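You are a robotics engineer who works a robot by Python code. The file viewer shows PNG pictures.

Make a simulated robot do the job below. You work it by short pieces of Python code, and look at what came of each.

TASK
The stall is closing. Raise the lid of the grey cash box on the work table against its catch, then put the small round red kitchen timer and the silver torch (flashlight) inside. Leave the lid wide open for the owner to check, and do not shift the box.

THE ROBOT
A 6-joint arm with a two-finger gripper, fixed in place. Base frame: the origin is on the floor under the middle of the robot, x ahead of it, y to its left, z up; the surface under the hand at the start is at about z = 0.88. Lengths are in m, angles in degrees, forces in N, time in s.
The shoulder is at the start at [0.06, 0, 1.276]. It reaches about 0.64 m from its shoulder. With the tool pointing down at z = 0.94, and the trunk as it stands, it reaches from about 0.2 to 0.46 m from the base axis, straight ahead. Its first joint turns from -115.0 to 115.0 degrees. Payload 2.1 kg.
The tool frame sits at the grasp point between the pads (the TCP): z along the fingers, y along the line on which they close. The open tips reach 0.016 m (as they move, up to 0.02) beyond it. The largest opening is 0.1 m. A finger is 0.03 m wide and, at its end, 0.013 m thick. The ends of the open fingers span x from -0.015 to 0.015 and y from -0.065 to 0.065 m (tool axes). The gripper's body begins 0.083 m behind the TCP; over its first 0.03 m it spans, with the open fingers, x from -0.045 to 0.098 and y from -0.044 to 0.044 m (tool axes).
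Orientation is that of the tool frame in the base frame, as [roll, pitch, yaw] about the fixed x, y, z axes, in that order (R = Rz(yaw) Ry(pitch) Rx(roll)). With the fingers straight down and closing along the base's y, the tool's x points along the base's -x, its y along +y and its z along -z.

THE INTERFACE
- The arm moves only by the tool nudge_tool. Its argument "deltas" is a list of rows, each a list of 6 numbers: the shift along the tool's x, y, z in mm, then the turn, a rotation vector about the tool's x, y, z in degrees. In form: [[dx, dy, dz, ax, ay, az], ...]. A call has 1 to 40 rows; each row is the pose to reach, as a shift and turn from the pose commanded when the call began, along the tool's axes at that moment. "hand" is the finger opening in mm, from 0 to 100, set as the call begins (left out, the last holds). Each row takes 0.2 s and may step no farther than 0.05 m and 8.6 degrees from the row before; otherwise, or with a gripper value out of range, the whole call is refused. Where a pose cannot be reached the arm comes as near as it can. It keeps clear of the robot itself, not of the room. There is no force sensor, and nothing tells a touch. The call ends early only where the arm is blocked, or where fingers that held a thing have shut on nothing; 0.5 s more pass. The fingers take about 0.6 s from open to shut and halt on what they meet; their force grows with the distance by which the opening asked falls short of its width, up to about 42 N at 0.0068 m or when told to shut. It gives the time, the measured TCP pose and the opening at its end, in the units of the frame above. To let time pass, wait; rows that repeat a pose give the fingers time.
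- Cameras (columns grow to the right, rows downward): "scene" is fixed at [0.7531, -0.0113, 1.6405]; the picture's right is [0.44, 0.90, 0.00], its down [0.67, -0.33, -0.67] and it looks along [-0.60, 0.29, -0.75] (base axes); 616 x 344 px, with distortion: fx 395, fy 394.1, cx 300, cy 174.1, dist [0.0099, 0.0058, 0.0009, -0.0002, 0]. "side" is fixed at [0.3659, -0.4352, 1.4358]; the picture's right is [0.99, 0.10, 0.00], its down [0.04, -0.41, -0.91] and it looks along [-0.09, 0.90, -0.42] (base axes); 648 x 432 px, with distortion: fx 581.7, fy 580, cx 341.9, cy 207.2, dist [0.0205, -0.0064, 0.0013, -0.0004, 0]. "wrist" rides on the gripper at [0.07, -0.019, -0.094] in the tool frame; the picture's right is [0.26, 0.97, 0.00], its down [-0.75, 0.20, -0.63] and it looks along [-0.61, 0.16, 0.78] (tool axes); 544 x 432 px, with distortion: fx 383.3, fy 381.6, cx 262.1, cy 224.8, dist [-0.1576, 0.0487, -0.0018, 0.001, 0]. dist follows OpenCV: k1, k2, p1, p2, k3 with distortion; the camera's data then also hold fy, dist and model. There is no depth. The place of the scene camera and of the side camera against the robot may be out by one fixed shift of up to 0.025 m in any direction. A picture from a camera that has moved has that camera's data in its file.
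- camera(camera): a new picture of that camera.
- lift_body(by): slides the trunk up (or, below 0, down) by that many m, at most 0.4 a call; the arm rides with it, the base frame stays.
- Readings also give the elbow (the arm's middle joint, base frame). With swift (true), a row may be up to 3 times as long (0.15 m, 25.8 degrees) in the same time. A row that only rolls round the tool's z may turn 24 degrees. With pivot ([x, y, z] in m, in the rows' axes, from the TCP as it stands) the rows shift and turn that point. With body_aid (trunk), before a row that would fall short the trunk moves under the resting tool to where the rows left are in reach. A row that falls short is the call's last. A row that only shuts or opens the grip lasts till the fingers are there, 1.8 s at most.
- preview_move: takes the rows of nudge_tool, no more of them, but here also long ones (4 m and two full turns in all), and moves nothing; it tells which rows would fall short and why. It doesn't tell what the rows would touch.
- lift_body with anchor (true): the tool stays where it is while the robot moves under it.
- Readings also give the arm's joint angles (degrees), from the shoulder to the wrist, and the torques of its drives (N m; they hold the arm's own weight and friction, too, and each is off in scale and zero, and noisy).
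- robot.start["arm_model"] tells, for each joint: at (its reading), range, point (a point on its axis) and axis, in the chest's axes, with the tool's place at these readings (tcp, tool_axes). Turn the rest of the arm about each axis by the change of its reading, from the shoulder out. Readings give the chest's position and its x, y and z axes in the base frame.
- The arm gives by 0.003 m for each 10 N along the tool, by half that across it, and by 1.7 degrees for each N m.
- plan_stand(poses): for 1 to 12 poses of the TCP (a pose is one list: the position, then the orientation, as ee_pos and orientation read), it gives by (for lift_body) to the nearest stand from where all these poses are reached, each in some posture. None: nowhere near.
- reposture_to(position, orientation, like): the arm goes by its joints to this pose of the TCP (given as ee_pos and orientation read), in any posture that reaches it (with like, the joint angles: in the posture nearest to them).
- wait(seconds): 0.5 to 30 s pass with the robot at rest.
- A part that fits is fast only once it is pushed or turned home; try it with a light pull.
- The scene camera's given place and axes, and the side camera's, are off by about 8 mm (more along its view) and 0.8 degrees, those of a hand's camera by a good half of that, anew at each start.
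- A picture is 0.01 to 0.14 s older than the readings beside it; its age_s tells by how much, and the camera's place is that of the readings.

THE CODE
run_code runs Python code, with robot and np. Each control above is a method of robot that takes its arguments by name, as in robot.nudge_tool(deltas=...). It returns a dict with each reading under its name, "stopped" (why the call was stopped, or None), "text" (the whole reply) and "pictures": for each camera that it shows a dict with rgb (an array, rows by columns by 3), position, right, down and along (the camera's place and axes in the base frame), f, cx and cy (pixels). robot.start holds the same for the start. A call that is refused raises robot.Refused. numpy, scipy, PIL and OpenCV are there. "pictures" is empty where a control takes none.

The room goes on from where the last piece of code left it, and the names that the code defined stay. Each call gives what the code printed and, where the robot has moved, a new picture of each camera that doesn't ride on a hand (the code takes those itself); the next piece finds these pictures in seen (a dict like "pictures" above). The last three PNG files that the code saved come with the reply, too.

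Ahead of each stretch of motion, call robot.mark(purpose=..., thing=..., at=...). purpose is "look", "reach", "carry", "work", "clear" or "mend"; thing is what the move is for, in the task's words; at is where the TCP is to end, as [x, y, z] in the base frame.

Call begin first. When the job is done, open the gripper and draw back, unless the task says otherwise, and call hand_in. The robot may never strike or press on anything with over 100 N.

Request:
begin()

```text
The code runs in /workdir/runs/start0.
t: 0.0
ee_pos: [0.1416, 0.3016, 1.2581]
orientation: [-179.9, 0.0, -180.0]
gripper_width: 0.1002
joint angles: [-74.9, 21.7, 0.0, 73.7, 0.0, 84.5, 74.8]
joint torques: [-0.53, -5.06, 0.28, -3.14, 0.12, -0.05, -0.04]
elbow: [0.0855, 0.1052, 1.4664]
trunk travel left (down, up): [-0.911, 0.079]
chest position: [0.0003, 0.0006, 1.2763]
chest axes: [[1.0, 0.0004, 0.0], [-0.0004, 1.0, -0.0003], [0.0, 0.0003, 1.0]]
at 0 s; pictures: scene, side
```

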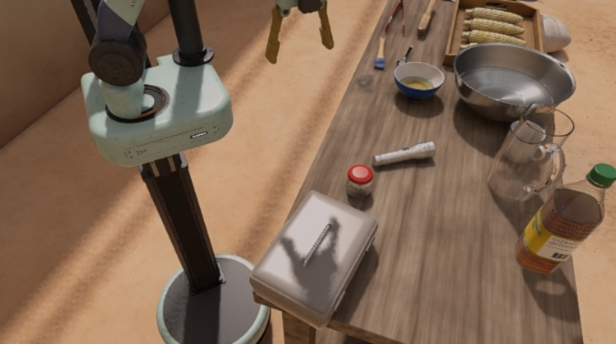

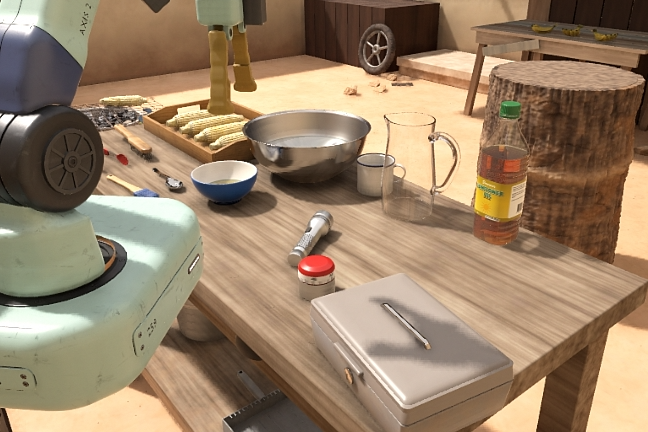

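```python
import cv2, json
from PIL import Image
s=robot.start
for k,v in s.items():
    if k!='pictures': print(k,':',v)
for k,p in s['pictures'].items():
    print(k,{a:b for a,b in p.items() if a!='rgb'})
w=robot.camera(camera='wrist')
print(w['text'])
print({a:b for a,b in w['pictures']['wrist'].items() if a!='rgb'})
def crop(p,box,sc,name):
    im=Image.fromarray(p['rgb']).crop(box); im=im.resize((int(im.width*sc),int(im.height*sc)),Image.BICUBIC); im.save(name)
crop(s['pictures']['scene'],(230,120,460,344),5,'a.png')
crop(s['pictures']['side'],(270,195,530,432),4.5,'b.png')
crop(w['pictures']['wrist'],(0,0,544,432),2,'c.png')
```

```text
stopped : None
text : t: 0.0
ee_pos: [0.1416, 0.3016, 1.2581]
orientation: [-179.9, 0.0, -180.0]
gripper_width: 0.1002
joint angles: [-74.9, 21.7, 0.0, 73.7, 0.0, 84.5, 74.8]
joint torques: [-0.53, -5.06, 0.28, -3.14, 0.12, -0.05, -0.04]
elbow: [0.0855, 0.1052, 1.4664]
trunk travel left (down, up): [-0.911, 0.079]
chest position: [0.0003, 0.0006, 1.2763]
chest axes: [[1.0, 0.0004, 0.0], [-0.0004, 1.0, -0.0003], [0.0, 0.0003, 1.0]]
t : 0.0
ee_pos : [0.1416, 0.3016, 1.2581]
orientation : [-179.9, 0.0, -180.0]
gripper_width : 0.1002
joint angles : [-74.9, 21.7, 0.0, 73.7, 0.0, 84.5, 74.8]
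joint torques : [-0.53, -5.06, 0.28, -3.14, 0.12, -0.05, -0.04]
elbow : [0.0855, 0.1052, 1.4664]
trunk travel left (down, up) : [-0.911, 0.079]
chest position : [0.0003, 0.0006, 1.2763]
chest axes : [[1.0, 0.0004, 0.0], [-0.0004, 1.0, -0.0003], [0.0, 0.0003, 1.0]]
arm_model : {'at': [-74.85, 21.74, 0.0, 73.72, 0.0, 84.54, 74.83], 'range': [[-112.0, 112.0], [-18.0, 155.0], [0.0, 0.0], [2.0, 147.0], [-164.0, 164.0], [-115.0, 115.0], [-172.0, 172.0]], 'point': [[0.06, -0.0003, -0.1], [0.06, -0.0004, 0.0], [0.0664, 0.023, 0.0609], [0.0885, 0.1045, 0.1918], [0.106, 0.1693, 0.2156], [0.1417, 0.301, 0.2026], [0.1417, 0.301, 0.1326]], 'axis': [[0.0, 0.0003, -1.0], [-0.9653, 0.2613, 0.0001], [0.0, 0.0, 0.0], [-0.9653, 0.2613, 0.0001], [0.2601, 0.9609, -0.0949], [-0.9653, 0.2613, 0.0001], [0.0, 0.0003, -1.0]], 'slides': [False, False, False, False, False, False, False], 'tcp': [0.1417, 0.3011, -0.0174], 'tool_axes': [[-1.0, -0.0005, 0.0], [-0.0005, 1.0, 0.0003], [0.0, 0.0003, -1.0]]}
scene {'position': array([ 0.7531, -0.0113,  1.6405]), 'right': array([0.4377, 0.8991, 0.    ]), 'down': array([ 0.6701, -0.3262, -0.6668]), 'along': array([-0.5995,  0.2918, -0.7453]), 'f': 395.0, 'cx': 300.0, 'cy': 174.1, 'fy': 394.1, 'dist': array([ 0.0099,  0.0058,  0.0009, -0.0002,  0.    ]), 'model': 'radial', 'age_s': 0.036}
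wrist {'position': array([0.0713, 0.2839, 1.3533]), 'right': array([-2.593e-01,  9.658e-01, -2.000e-04]), 'down': array([0.7514, 0.2019, 0.6282]), 'along': array([ 0.6067,  0.1628, -0.778 ]), 'f': 383.3, 'cx': 262.1, 'cy': 224.8, 'fy': 381.6, 'dist': array([-0.1576,  0.0487, -0.0018,  0.001 ,  0.    ]), 'model': 'radial', 'age_s': 0.053}
side {'position': array([ 0.3659, -0.4352,  1.4358]), 'right': array([0.9945, 0.1044, 0.    ]), 'down': array([ 0.0436, -0.415 , -0.9088]), 'along': array([-0.0949,  0.9038, -0.4173]), 'f': 581.7, 'cx': 341.9, 'cy': 207.2, 'fy': 580.0, 'dist': array([ 0.0205, -0.0064,  0.0013, -0.0004,  0.    ]), 'model': 'radial', 'age_s': 0.026}
taken
{'position': array([0.0713, 0.2839, 1.3533]), 'right': array([-2.593e-01,  9.658e-01, -2.000e-04]), 'down': array([0.7514, 0.2019, 0.6282]), 'along': array([ 0.6067,  0.1628, -0.778 ]), 'f': 383.3, 'cx': 262.1, 'cy': 224.8, 'fy': 381.6, 'dist': array([-0.1576,  0.0487, -0.0018,  0.001 ,  0.    ]), 'model': 'radial', 'age_s': 0.053}
at 0 s; pictures: a.png, b.png, c.png
```

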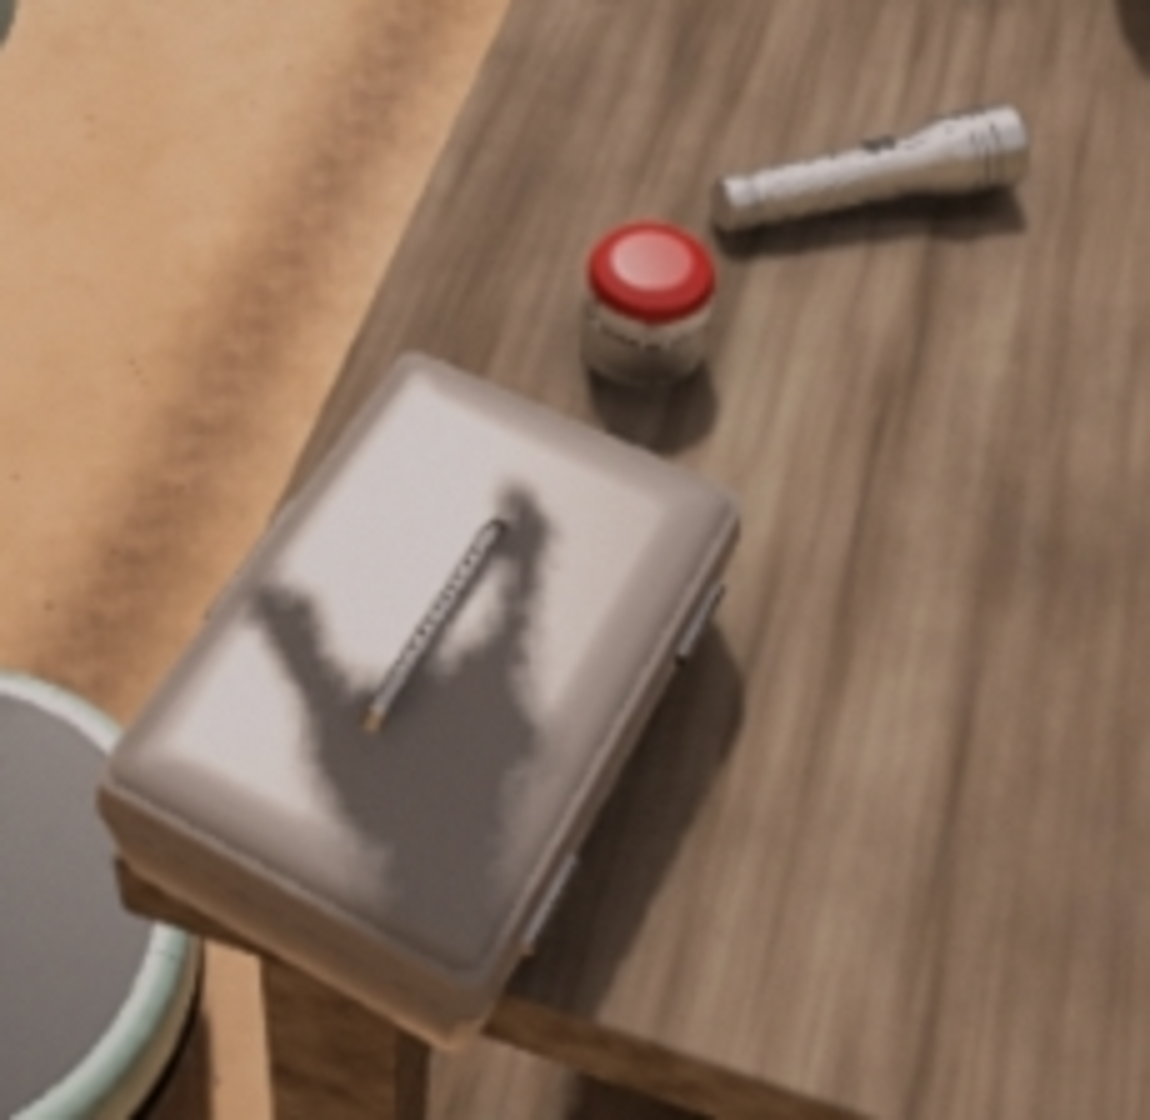

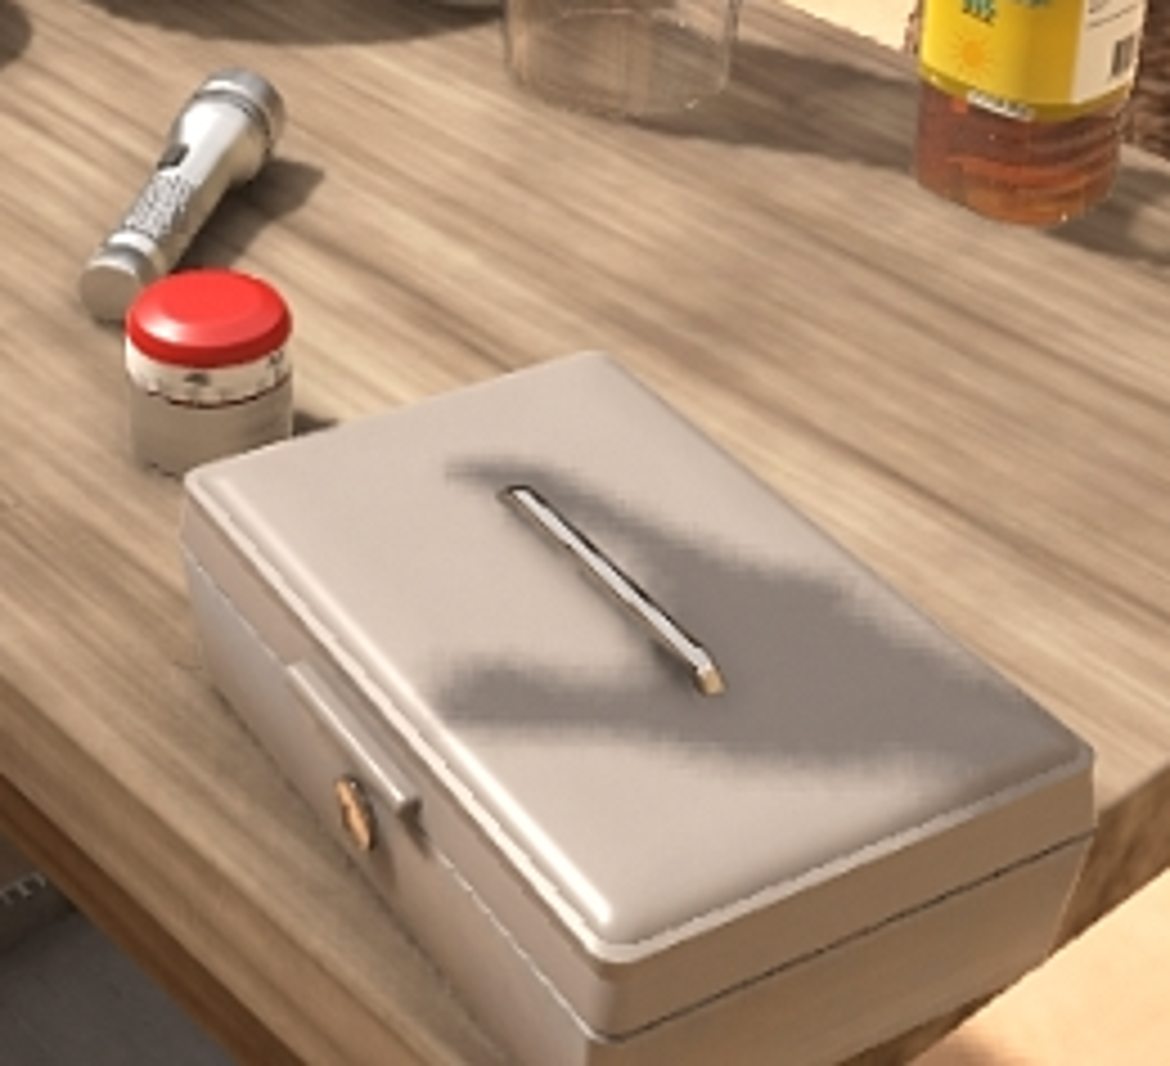

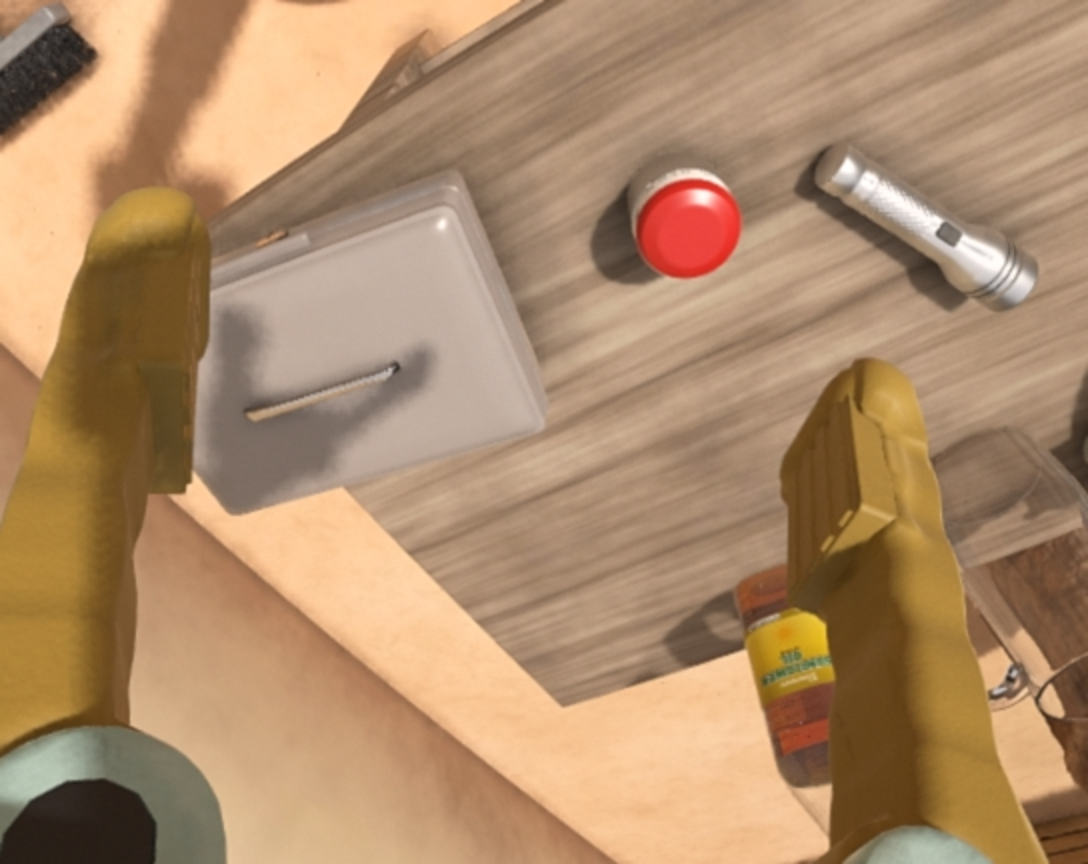

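```python
from scipy.spatial.transform import Rotation as Rot
from scipy.optimize import least_squares
np.set_printoptions(precision=4,suppress=True,linewidth=160)
def Kof(p): return np.array([[p['f'],0,p['cx']],[0,p['fy'],p['cy']],[0,0,1.]])
def Rof(p): return np.array([p['right'],p['down'],p['along']])
def ray(p,uv):
    n=cv2.undistortPointsIter(np.array([[uv]],float),Kof(p),np.array(p['dist']),None,None,(3,50,1e-9))[0,0]
    d=Rof(p).T@np.array([n[0],n[1],1]); return np.array(p['position']),d/np.linalg.norm(d)
def proj(p,X):
    X=np.atleast_2d(np.array(X,float)); c=(X-p['position'])@Rof(p).T
    return cv2.projectPoints(c,np.zeros(3),np.zeros(3),Kof(p),np.array(p['dist']))[0][:,0]
def onz(p,uv,z):
    o,d=ray(p,uv); return o+d*(z-o[2])/d[2]
def tri(obs):
    A=np.zeros((3,3));b=np.zeros(3)
    for p,uv in obs:
        o,d=ray(p,uv);M=np.eye(3)-np.outer(d,d);A+=M;b+=M@o
    X=np.linalg.solve(A,b)
    return X,[np.round(proj(p,X)[0]-uv,1) for p,uv in obs]
SC0,SD0,W0=s['pictures']['scene'],s['pictures']['side'],w['pictures']['wrist']
def gcrop(p,box,sc,name,step=10,pts=None,lines=None):
    im=Image.fromarray(p['rgb']).crop(box); im=np.array(im.resize((int(im.width*sc),int(im.height*sc)),Image.BICUBIC)).copy()
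    T=lambda u,v:(int(round((u-box[0]+.5)*sc)),int(round((v-box[1]+.5)*sc)))
    for u in range((box[0]//step+1)*step,box[2],step):
        x=T(u,0)[0]; cv2.line(im,(x,0),(x,8),(0,0,255),1); cv2.putText(im,str(u),(x-12,20),0,.38,(0,0,255),1)
        for v in range((box[1]//step+1)*step,box[3],step): cv2.circle(im,T(u,v),1,(0,0,255),-1)
    for v in range((box[1]//step+1)*step,box[3],step):
        y=T(0,v)[1]; cv2.line(im,(0,y),(8,y),(0,0,255),1); cv2.putText(im,str(v),(10,y+4),0,.38,(0,0,255),1)
    if pts is not None:
        for q in proj(p,pts): cv2.circle(im,T(*q),3,(0,255,0),1)
    if lines is not None:
        for a,b in lines:
            q=proj(p,np.linspace(a,b,12))
            for i in range(11): cv2.line(im,T(*q[i]),T(*q[i+1]),(0,255,0),1)
    Image.fromarray(im).save(name)
gcrop(SC0,(240,150,400,340),6,'a.png')
gcrop(SD0,(290,245,525,432),5.5,'b.png')
gcrop(W0,(85,70,290,270),5.5,'c.png')
```

```text
at 0 s; pictures: a.png, b.png, c.png
```

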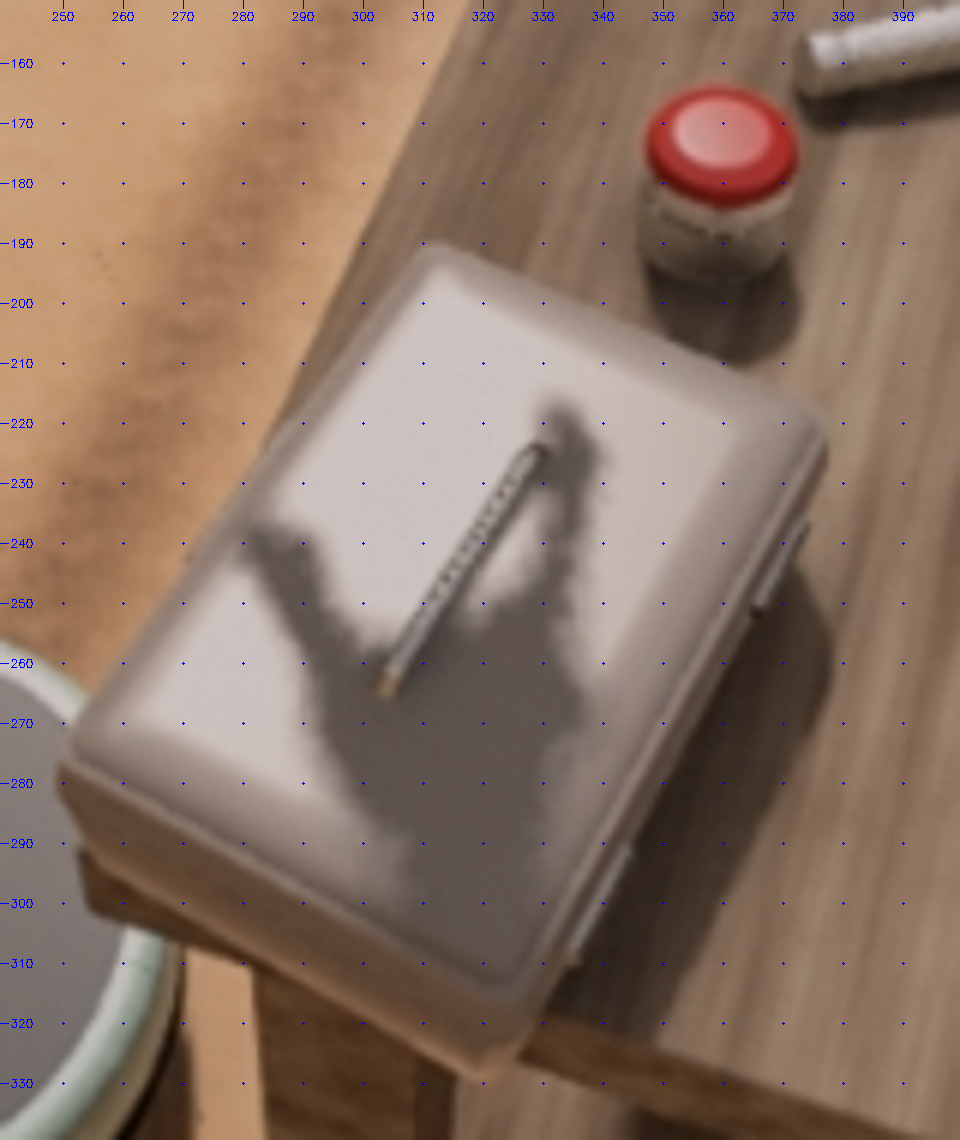

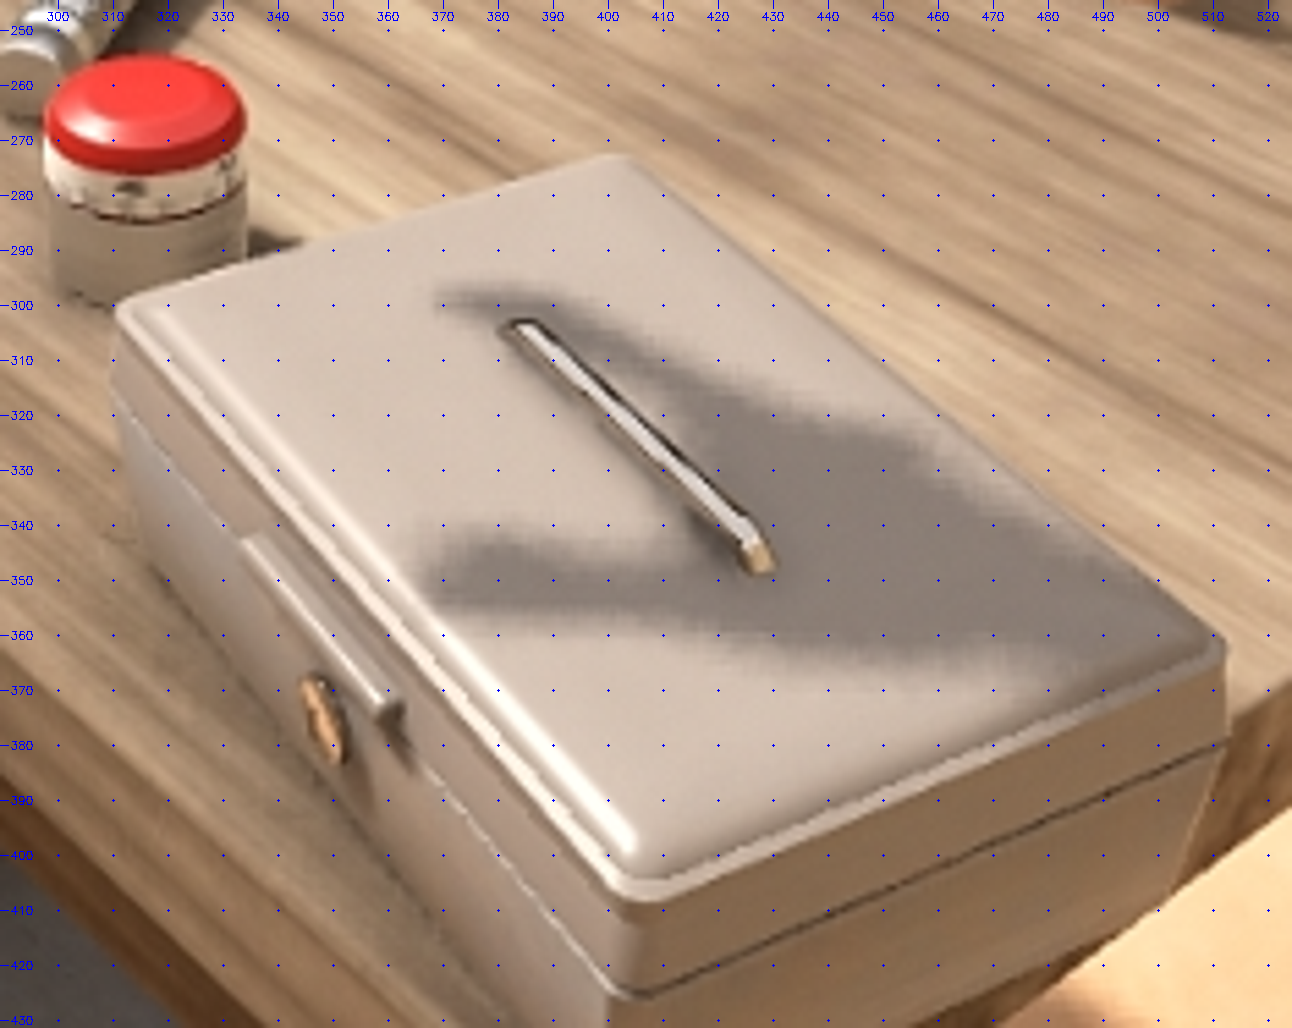

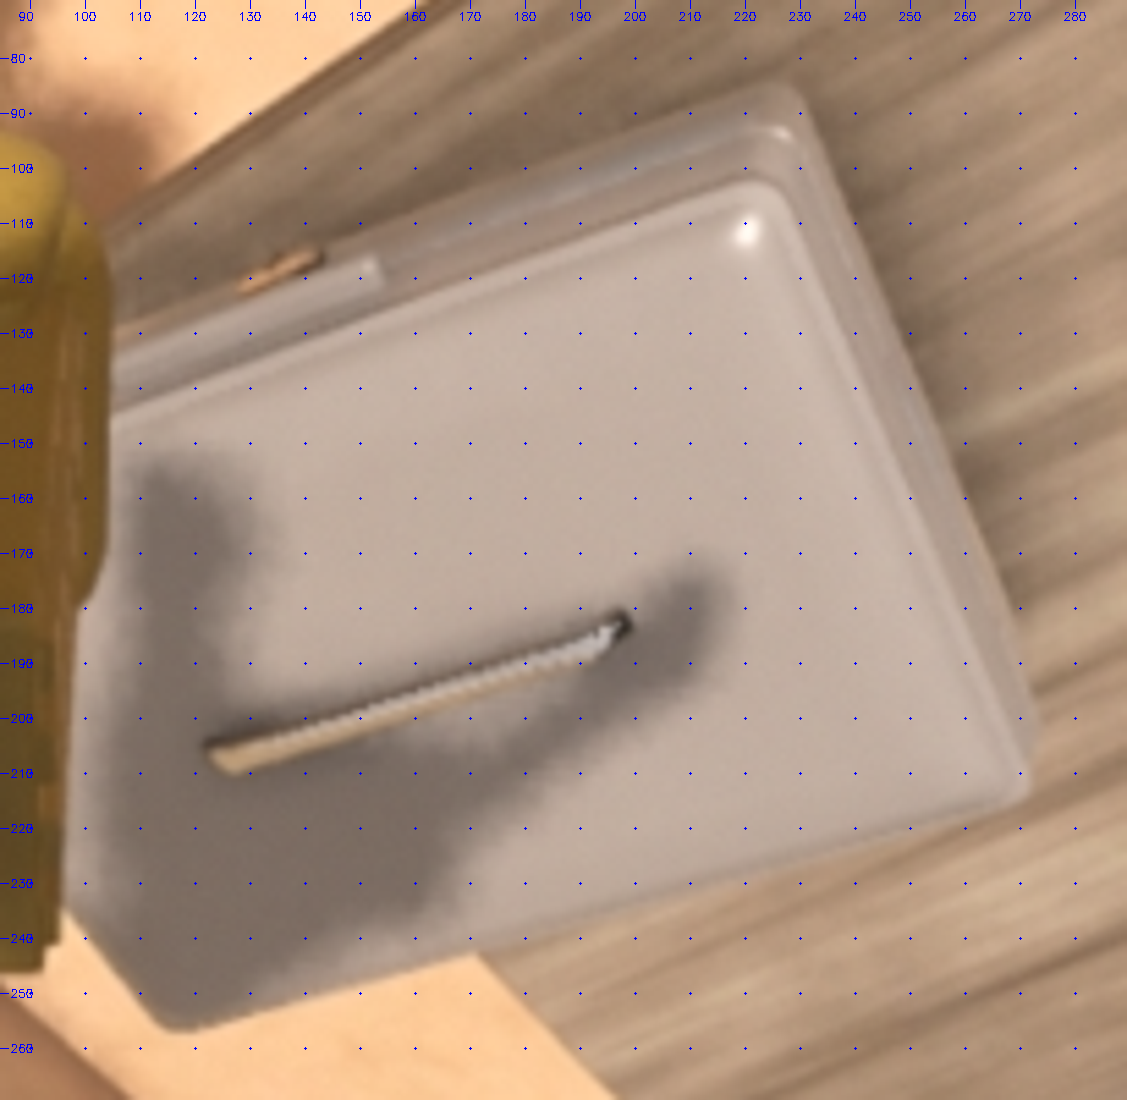

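```python
F={'hA':[(329.5,224.5),(382,304),(198,183)],'hB':[(303.5,264.5),(427.5,347),(123,205.5)],
'FL':[(311,189),(310,300),(225.5,101)],'BL':[(378,219),(402,271),(273,214.5)],'BR':[(324,318),(514,362),(115,258.5)],'FR':[(248.5,276),(404,410.5),None],
'timer':[(359.5,171.5),(316,262.5),(345,115.5)],'sw':[(404.9,148.3),(307.7,229.4),(473.7,116)],'lock':[None,(348,375),(135,119)],'tabL':[None,(333,343),(152.5,116.5)]}
cams=[SC0,SD0,W0]
for k,v in F.items():
    o=[(c,u) for c,u in zip(cams,v) if u]
    print(k,*tri(o))
    if len(o)==3: print('    pairs',tri(o[:2])[0],tri(o[1:])[0],tri([o[0],o[2]])[0])
gcrop(SC0,(250,0,350,80),10,'a.png')
gcrop(SD0,(180,0,280,125),8,'b.png')
gcrop(W0,(290,55,540,175),5,'c.png')
```

```text
hA [0.3477 0.2669 0.9492] [array([ 4.7, -4.1]), array([-1.8,  7. ]), array([-5.7,  2.6])]
    pairs [0.3555 0.25   0.9671] [0.3458 0.2752 0.952 ] [0.347  0.2656 0.9367]
hB [0.4098 0.1745 0.9496] [array([ 5.1, -3.8]), array([-2.2,  8.1]), array([-5.2,  3.4])]
    pairs [0.4158 0.1607 0.9682] [0.408  0.183  0.9513] [0.4094 0.1716 0.9374]
FL [0.2382 0.2789 0.9414] [array([ 4.4, -3.5]), array([-3.5,  6.3]), array([-6.3,  3.9])]
    pairs [0.2505 0.2606 0.9604] [0.2368 0.2871 0.9439] [0.2346 0.2779 0.9272]
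BL [0.3756 0.3725 0.9427] [array([ 4.8, -4.8]), array([-1.6,  6.6]), array([-5.9,  1.9])]
    pairs [0.3833 0.3515 0.9612] [0.3741 0.3812 0.9458] [0.3752 0.373  0.9299]
BR [0.5189 0.1628 0.9449] [array([ 6.1, -4.7]), array([-0.7,  8.3]), array([-5.3,  2.2])]
    pairs [0.5212 0.1488 0.9634] [0.5175 0.172  0.9459] [0.5203 0.1599 0.9332]
FR [0.3876 0.0591 0.9588] [array([ 0.3, -3.4]), array([4.2, 4.2])]
timer [0.2257 0.4197 0.9236] [array([ 3.9, -3.9]), array([-3.3,  5.4]), array([-6.4,  3.8])]
    pairs [0.2392 0.3972 0.9427] [0.2246 0.428  0.9258] [0.2213 0.4219 0.9088]
sw [0.185  0.5903 0.8991] [array([ 3.2, -4.6]), array([-2.1,  4.8]), array([-6.7,  2.9])]
    pairs [0.1991 0.5647 0.9164] [0.1831 0.5987 0.9022] [0.1804 0.5967 0.8828]
lock [0.3047 0.1792 0.9004] [array([-3.7,  1.9]), array([0.9, 4.3])]
tabL [0.2813 0.2067 0.9304] [array([-3.6,  1.9]), array([0.9, 4.6])]
at 0 s; pictures: a.png, b.png, c.png
```

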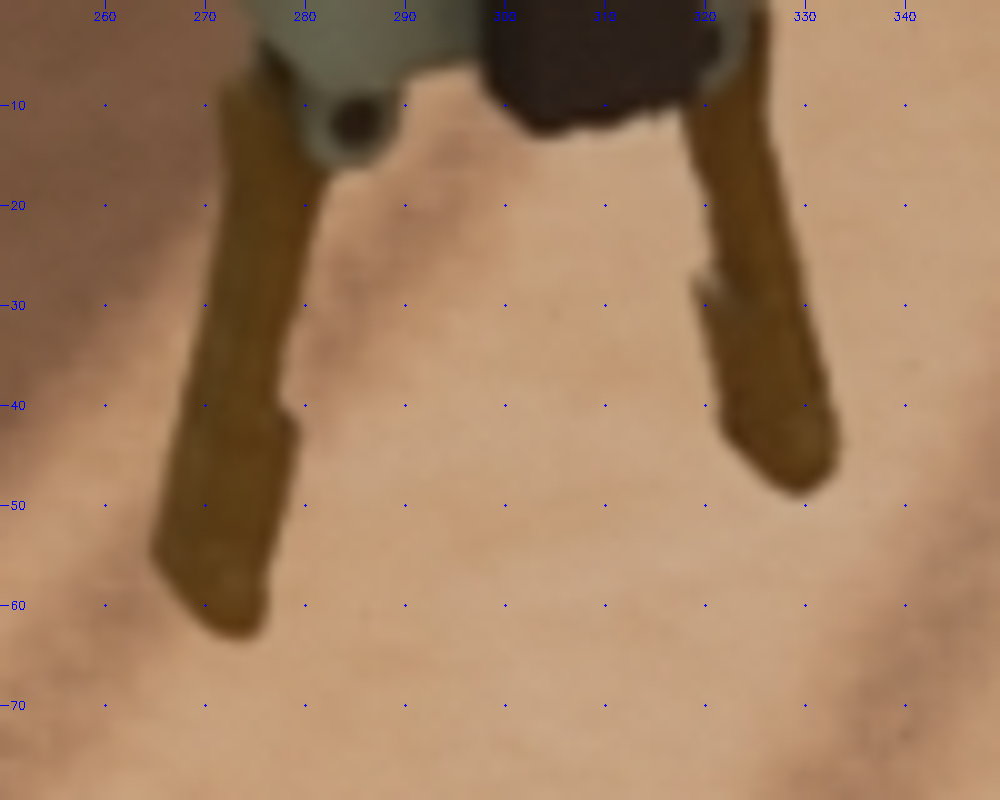

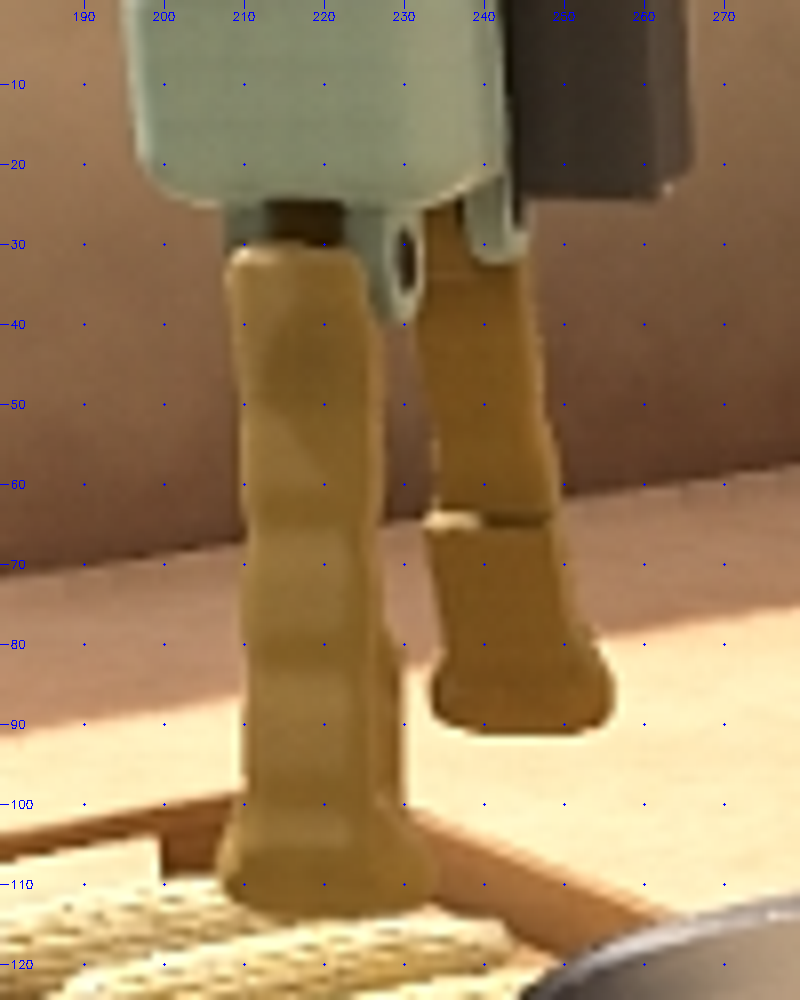

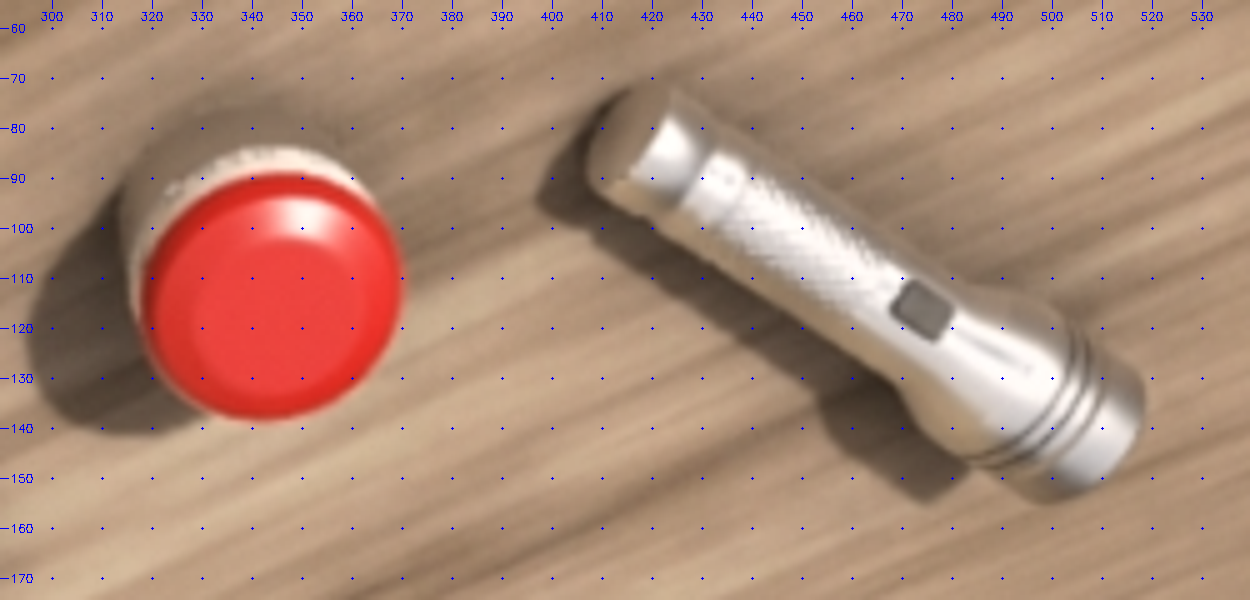

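```python
def pose(r): return np.array(r['ee_pos']),Rot.from_euler('xyz',r['orientation'],degrees=True).as_matrix()
P0,R0=pose(s)
tips=np.array([[x,sy*y,0.016] for sy in(-1,1) for y in(0.052,0.065) for x in(-0.015,0.015)]+[[0,.05,0],[0,-.05,0]])
TW=P0+tips@R0.T
gcrop(SC0,(250,0,350,80),10,'a.png',pts=TW)
gcrop(SD0,(180,0,280,135),8,'b.png',pts=TW)
gcrop(W0,(0,60,544,432),2.6,'c.png',step=20,pts=TW)
print(R0.T@(W0['position']-P0), Rof(W0)@R0)
for uv in [(315.5,150),(283,225),(252,292),(330,318),(400,335)]: print(onz(SC0,uv,0.88))
for uv in [(160,72),(105,108),(171,243),(281,352.5)]: print(onz(W0,uv,0.88))
```

```text
[ 0.0703 -0.0179 -0.0952] [[ 0.2593  0.9658 -0.0015]
 [-0.7514  0.2008 -0.6286]
 [-0.6067  0.1642  0.7777]]
[0.0803 0.3633 0.88  ]
[0.2666 0.1817 0.88  ]
[0.3887 0.0574 0.88  ]
[0.5051 0.1743 0.88  ]
[0.5912 0.2775 0.88  ]
[0.2385 0.1983 0.88  ]
[0.3027 0.1318 0.88  ]
[0.5178 0.2463 0.88  ]
[0.7854 0.5192 0.88  ]
at 0 s; pictures: a.png, b.png, c.png
```

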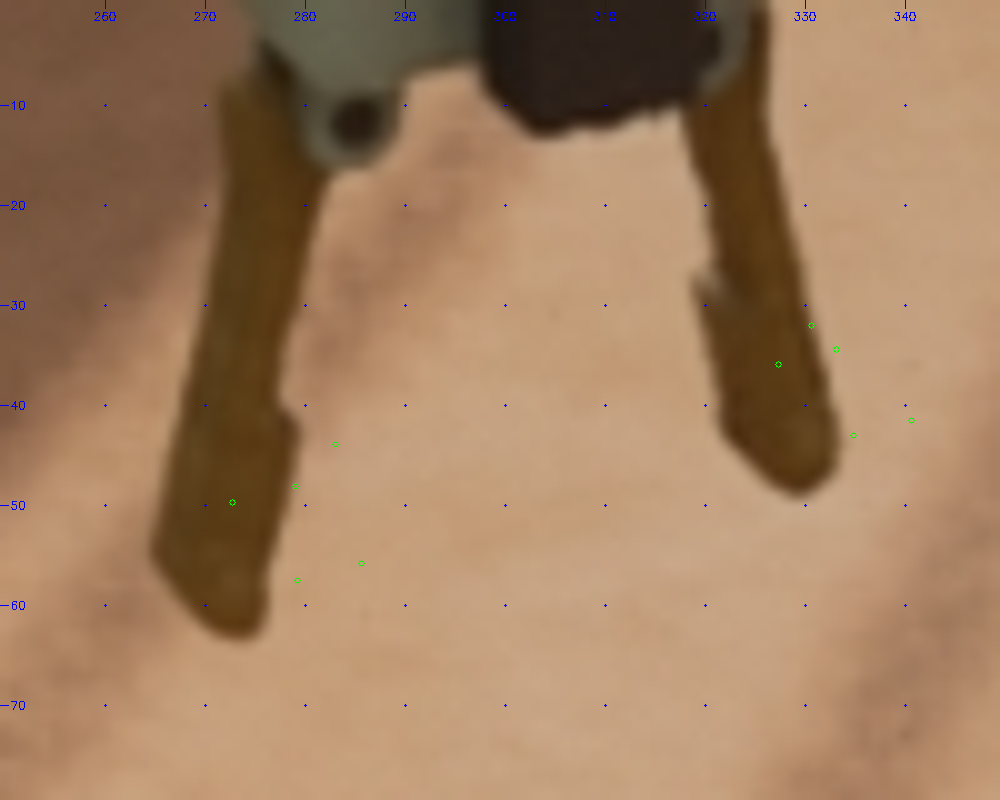

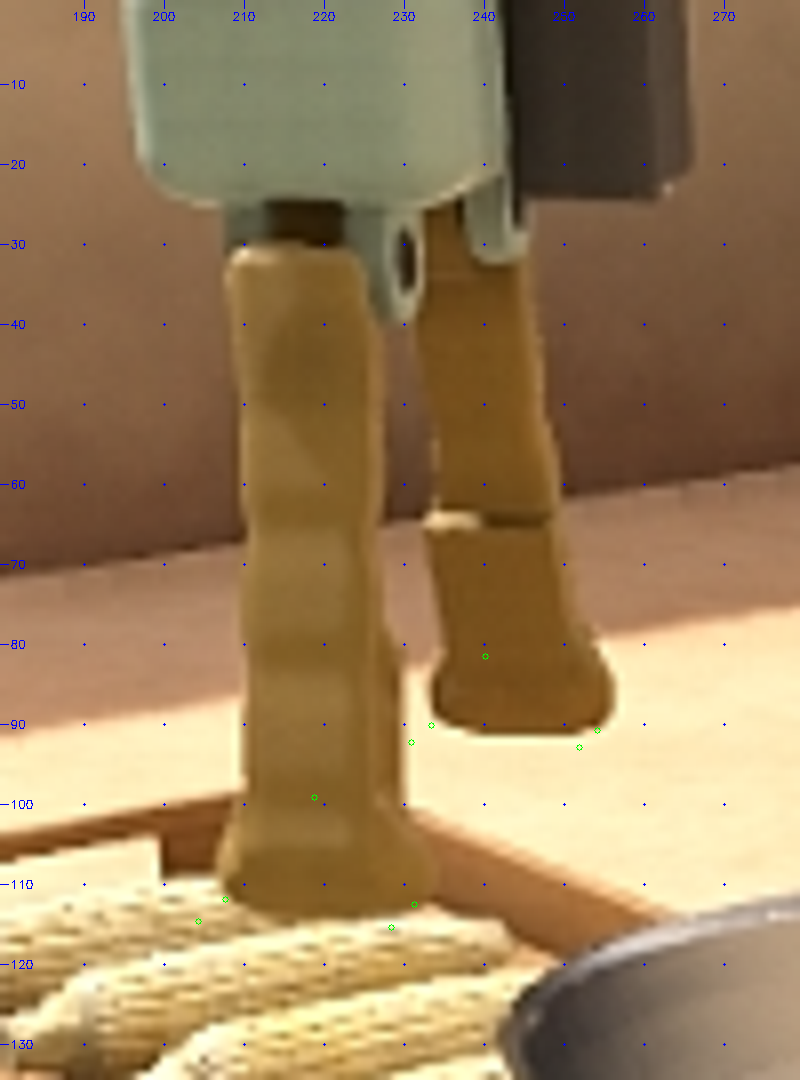

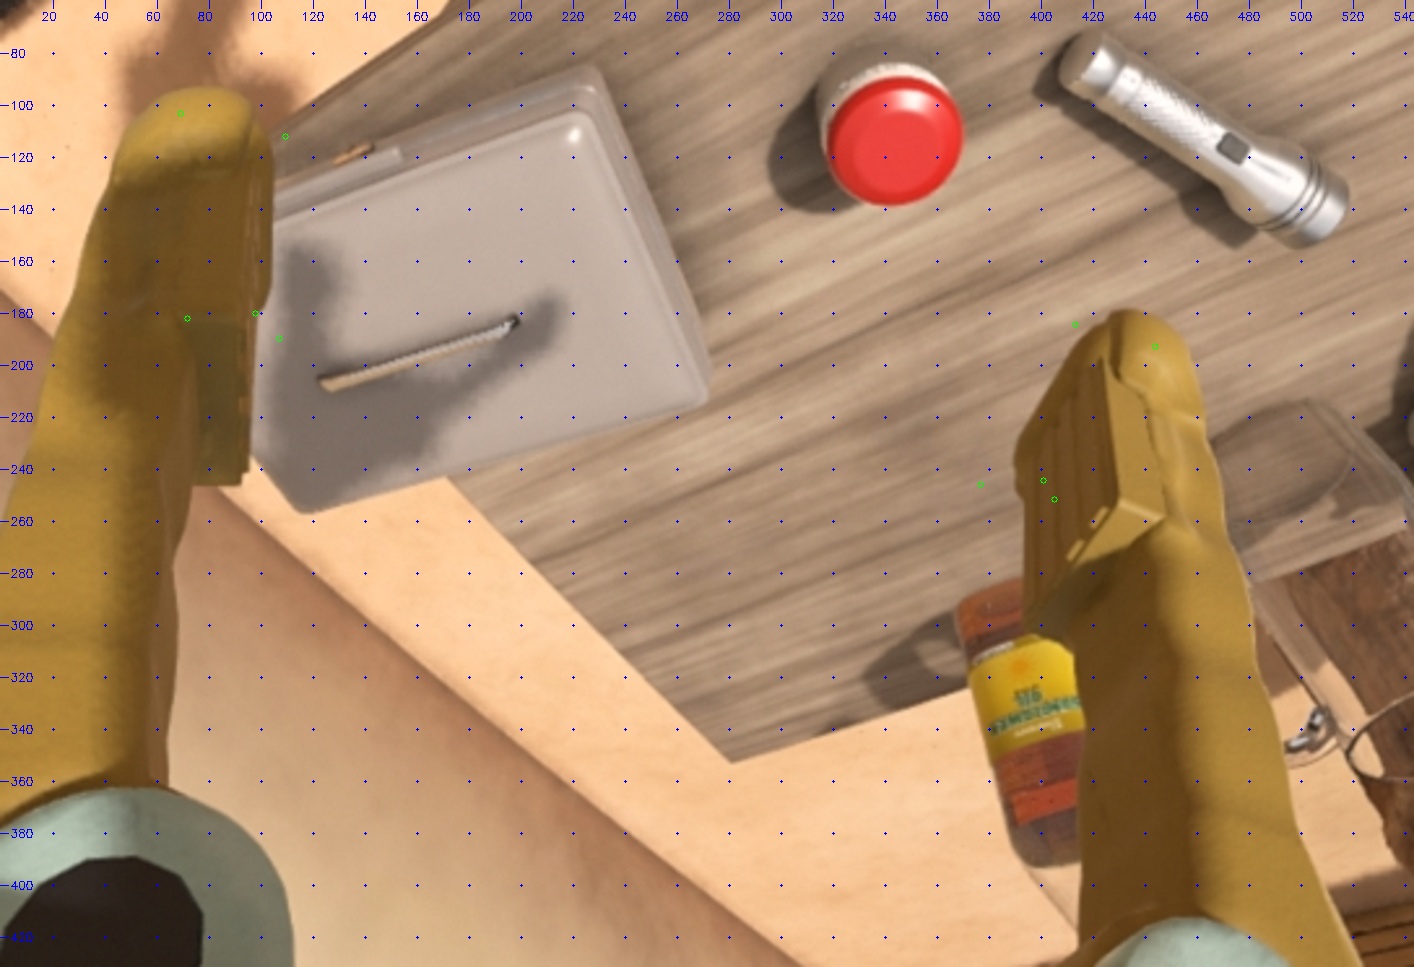

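```python
def corr(p,c):
    # c: shift in camera axes (m), rotvec in camera axes (rad)
    q=dict(p); R=Rof(p)
    q['position']=np.array(p['position'])+R.T@c[:3]
    R2=Rot.from_rotvec(c[3:6]).as_matrix().T@R
    q['right'],q['down'],q['along']=R2
    return q
OBS=[] # (cam kind, pic, name or 3D point, uv, sigma)
for k,v in F.items():
    for i,(c,u) in enumerate(zip(cams,v)):
        if u: OBS.append((i,c,k,u,1.0 if k not in('FL','BL','BR','FR') else 1.5))
OBS+= [(0,SC0,P0+R0@[0,-.059,.015],(271.3,58.3),1),(0,SC0,P0+R0@[0,.059,.015],(327.3,44.3),1),
       (1,SD0,P0+R0@[0,-.059,.015],(220.8,112.5),1),(1,SD0,P0+R0@[0,.059,.015],(244.8,90.3),1),
       (2,W0,P0+R0@[0,-.05,0],(99,185),8),(2,W0,P0+R0@[0,.05,0],(408,243),5)]
def BA(OBS,extra=None):
    names=sorted({o[2] for o in OBS if isinstance(o[2],str)})
    X0=[tri([(o[1],o[3]) for o in OBS if isinstance(o[2],str) and o[2]==n])[0] for n in names]
    def res(x):
        C=x[:18].reshape(3,6);X=dict(zip(names,x[18:].reshape(-1,3)))
        r=[(proj(corr(p,C[i]),X[n] if isinstance(n,str) else n)[0]-uv)/sg for i,p,n,uv,sg in OBS]
        sg=np.array([[.012]*3+[.009]*3,[.012]*3+[.009]*3,[.0025,.0025,.004]+[.005]*3])
        r.append((C/sg).ravel())
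        if extra: r.append(extra(X))
        return np.concatenate(r)
    o=least_squares(res,np.r_[np.zeros(18),np.ravel(X0)],x_scale=0.01)
    return o.x[:18].reshape(3,6),dict(zip(names,o.x[18:].reshape(-1,3))),o
def ex(X): return np.array([X['FL'][2]-X['BL'][2],X['FL'][2]-X['BR'][2],X['FL'][2]-X['FR'][2],X['hA'][2]-X['hB'][2]])/0.0015
C,X,o=BA(OBS,ex)
print(C,o.cost)
for k in X: print(k,X[k])
for a,b in [('FL','BL'),('FR','BR'),('FR','FL'),('BR','BL'),('hB','hA')]:
    d=X[b]-X[a]; print(a,b,np.linalg.norm(d),np.degrees(np.arctan2(d[1],d[0])))
gcrop(SD0,(320,325,385,395),15,'a.png',step=5)
gcrop(W0,(100,105,165,150),15,'b.png',step=5)
gcrop(SC0,(260,205,305,255),18,'c.png',step=5)
```

```text
[[ 0.0132 -0.0076  0.0019  0.0059  0.001  -0.0027]
 [-0.0029 -0.0028 -0.0054 -0.0082 -0.0021  0.0118]
 [-0.001   0.0002  0.0019 -0.0044  0.0003  0.0018]] 6.097373601593887
BL [0.3733 0.3791 0.9424]
BR [0.5163 0.1696 0.9424]
FL [0.2349 0.2851 0.9422]
FR [0.3776 0.0748 0.9417]
hA [0.3446 0.2734 0.9493]
hB [0.4065 0.1812 0.949 ]
lock [0.3028 0.1773 0.8979]
sw [0.1824 0.5979 0.8981]
tabL [0.2795 0.2048 0.9283]
timer [0.2229 0.426  0.9235]
FL BL 0.1673343077185461 34.182132812969336
FR BR 0.16805427048709945 34.36208592100987
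FR FL 0.2541864565673057 124.15387689580294
BR BL 0.25365892637057263 124.31591506651498
hB hA 0.11112010114776513 123.87118022283516
at 0 s; pictures: a.png, b.png, c.png
```

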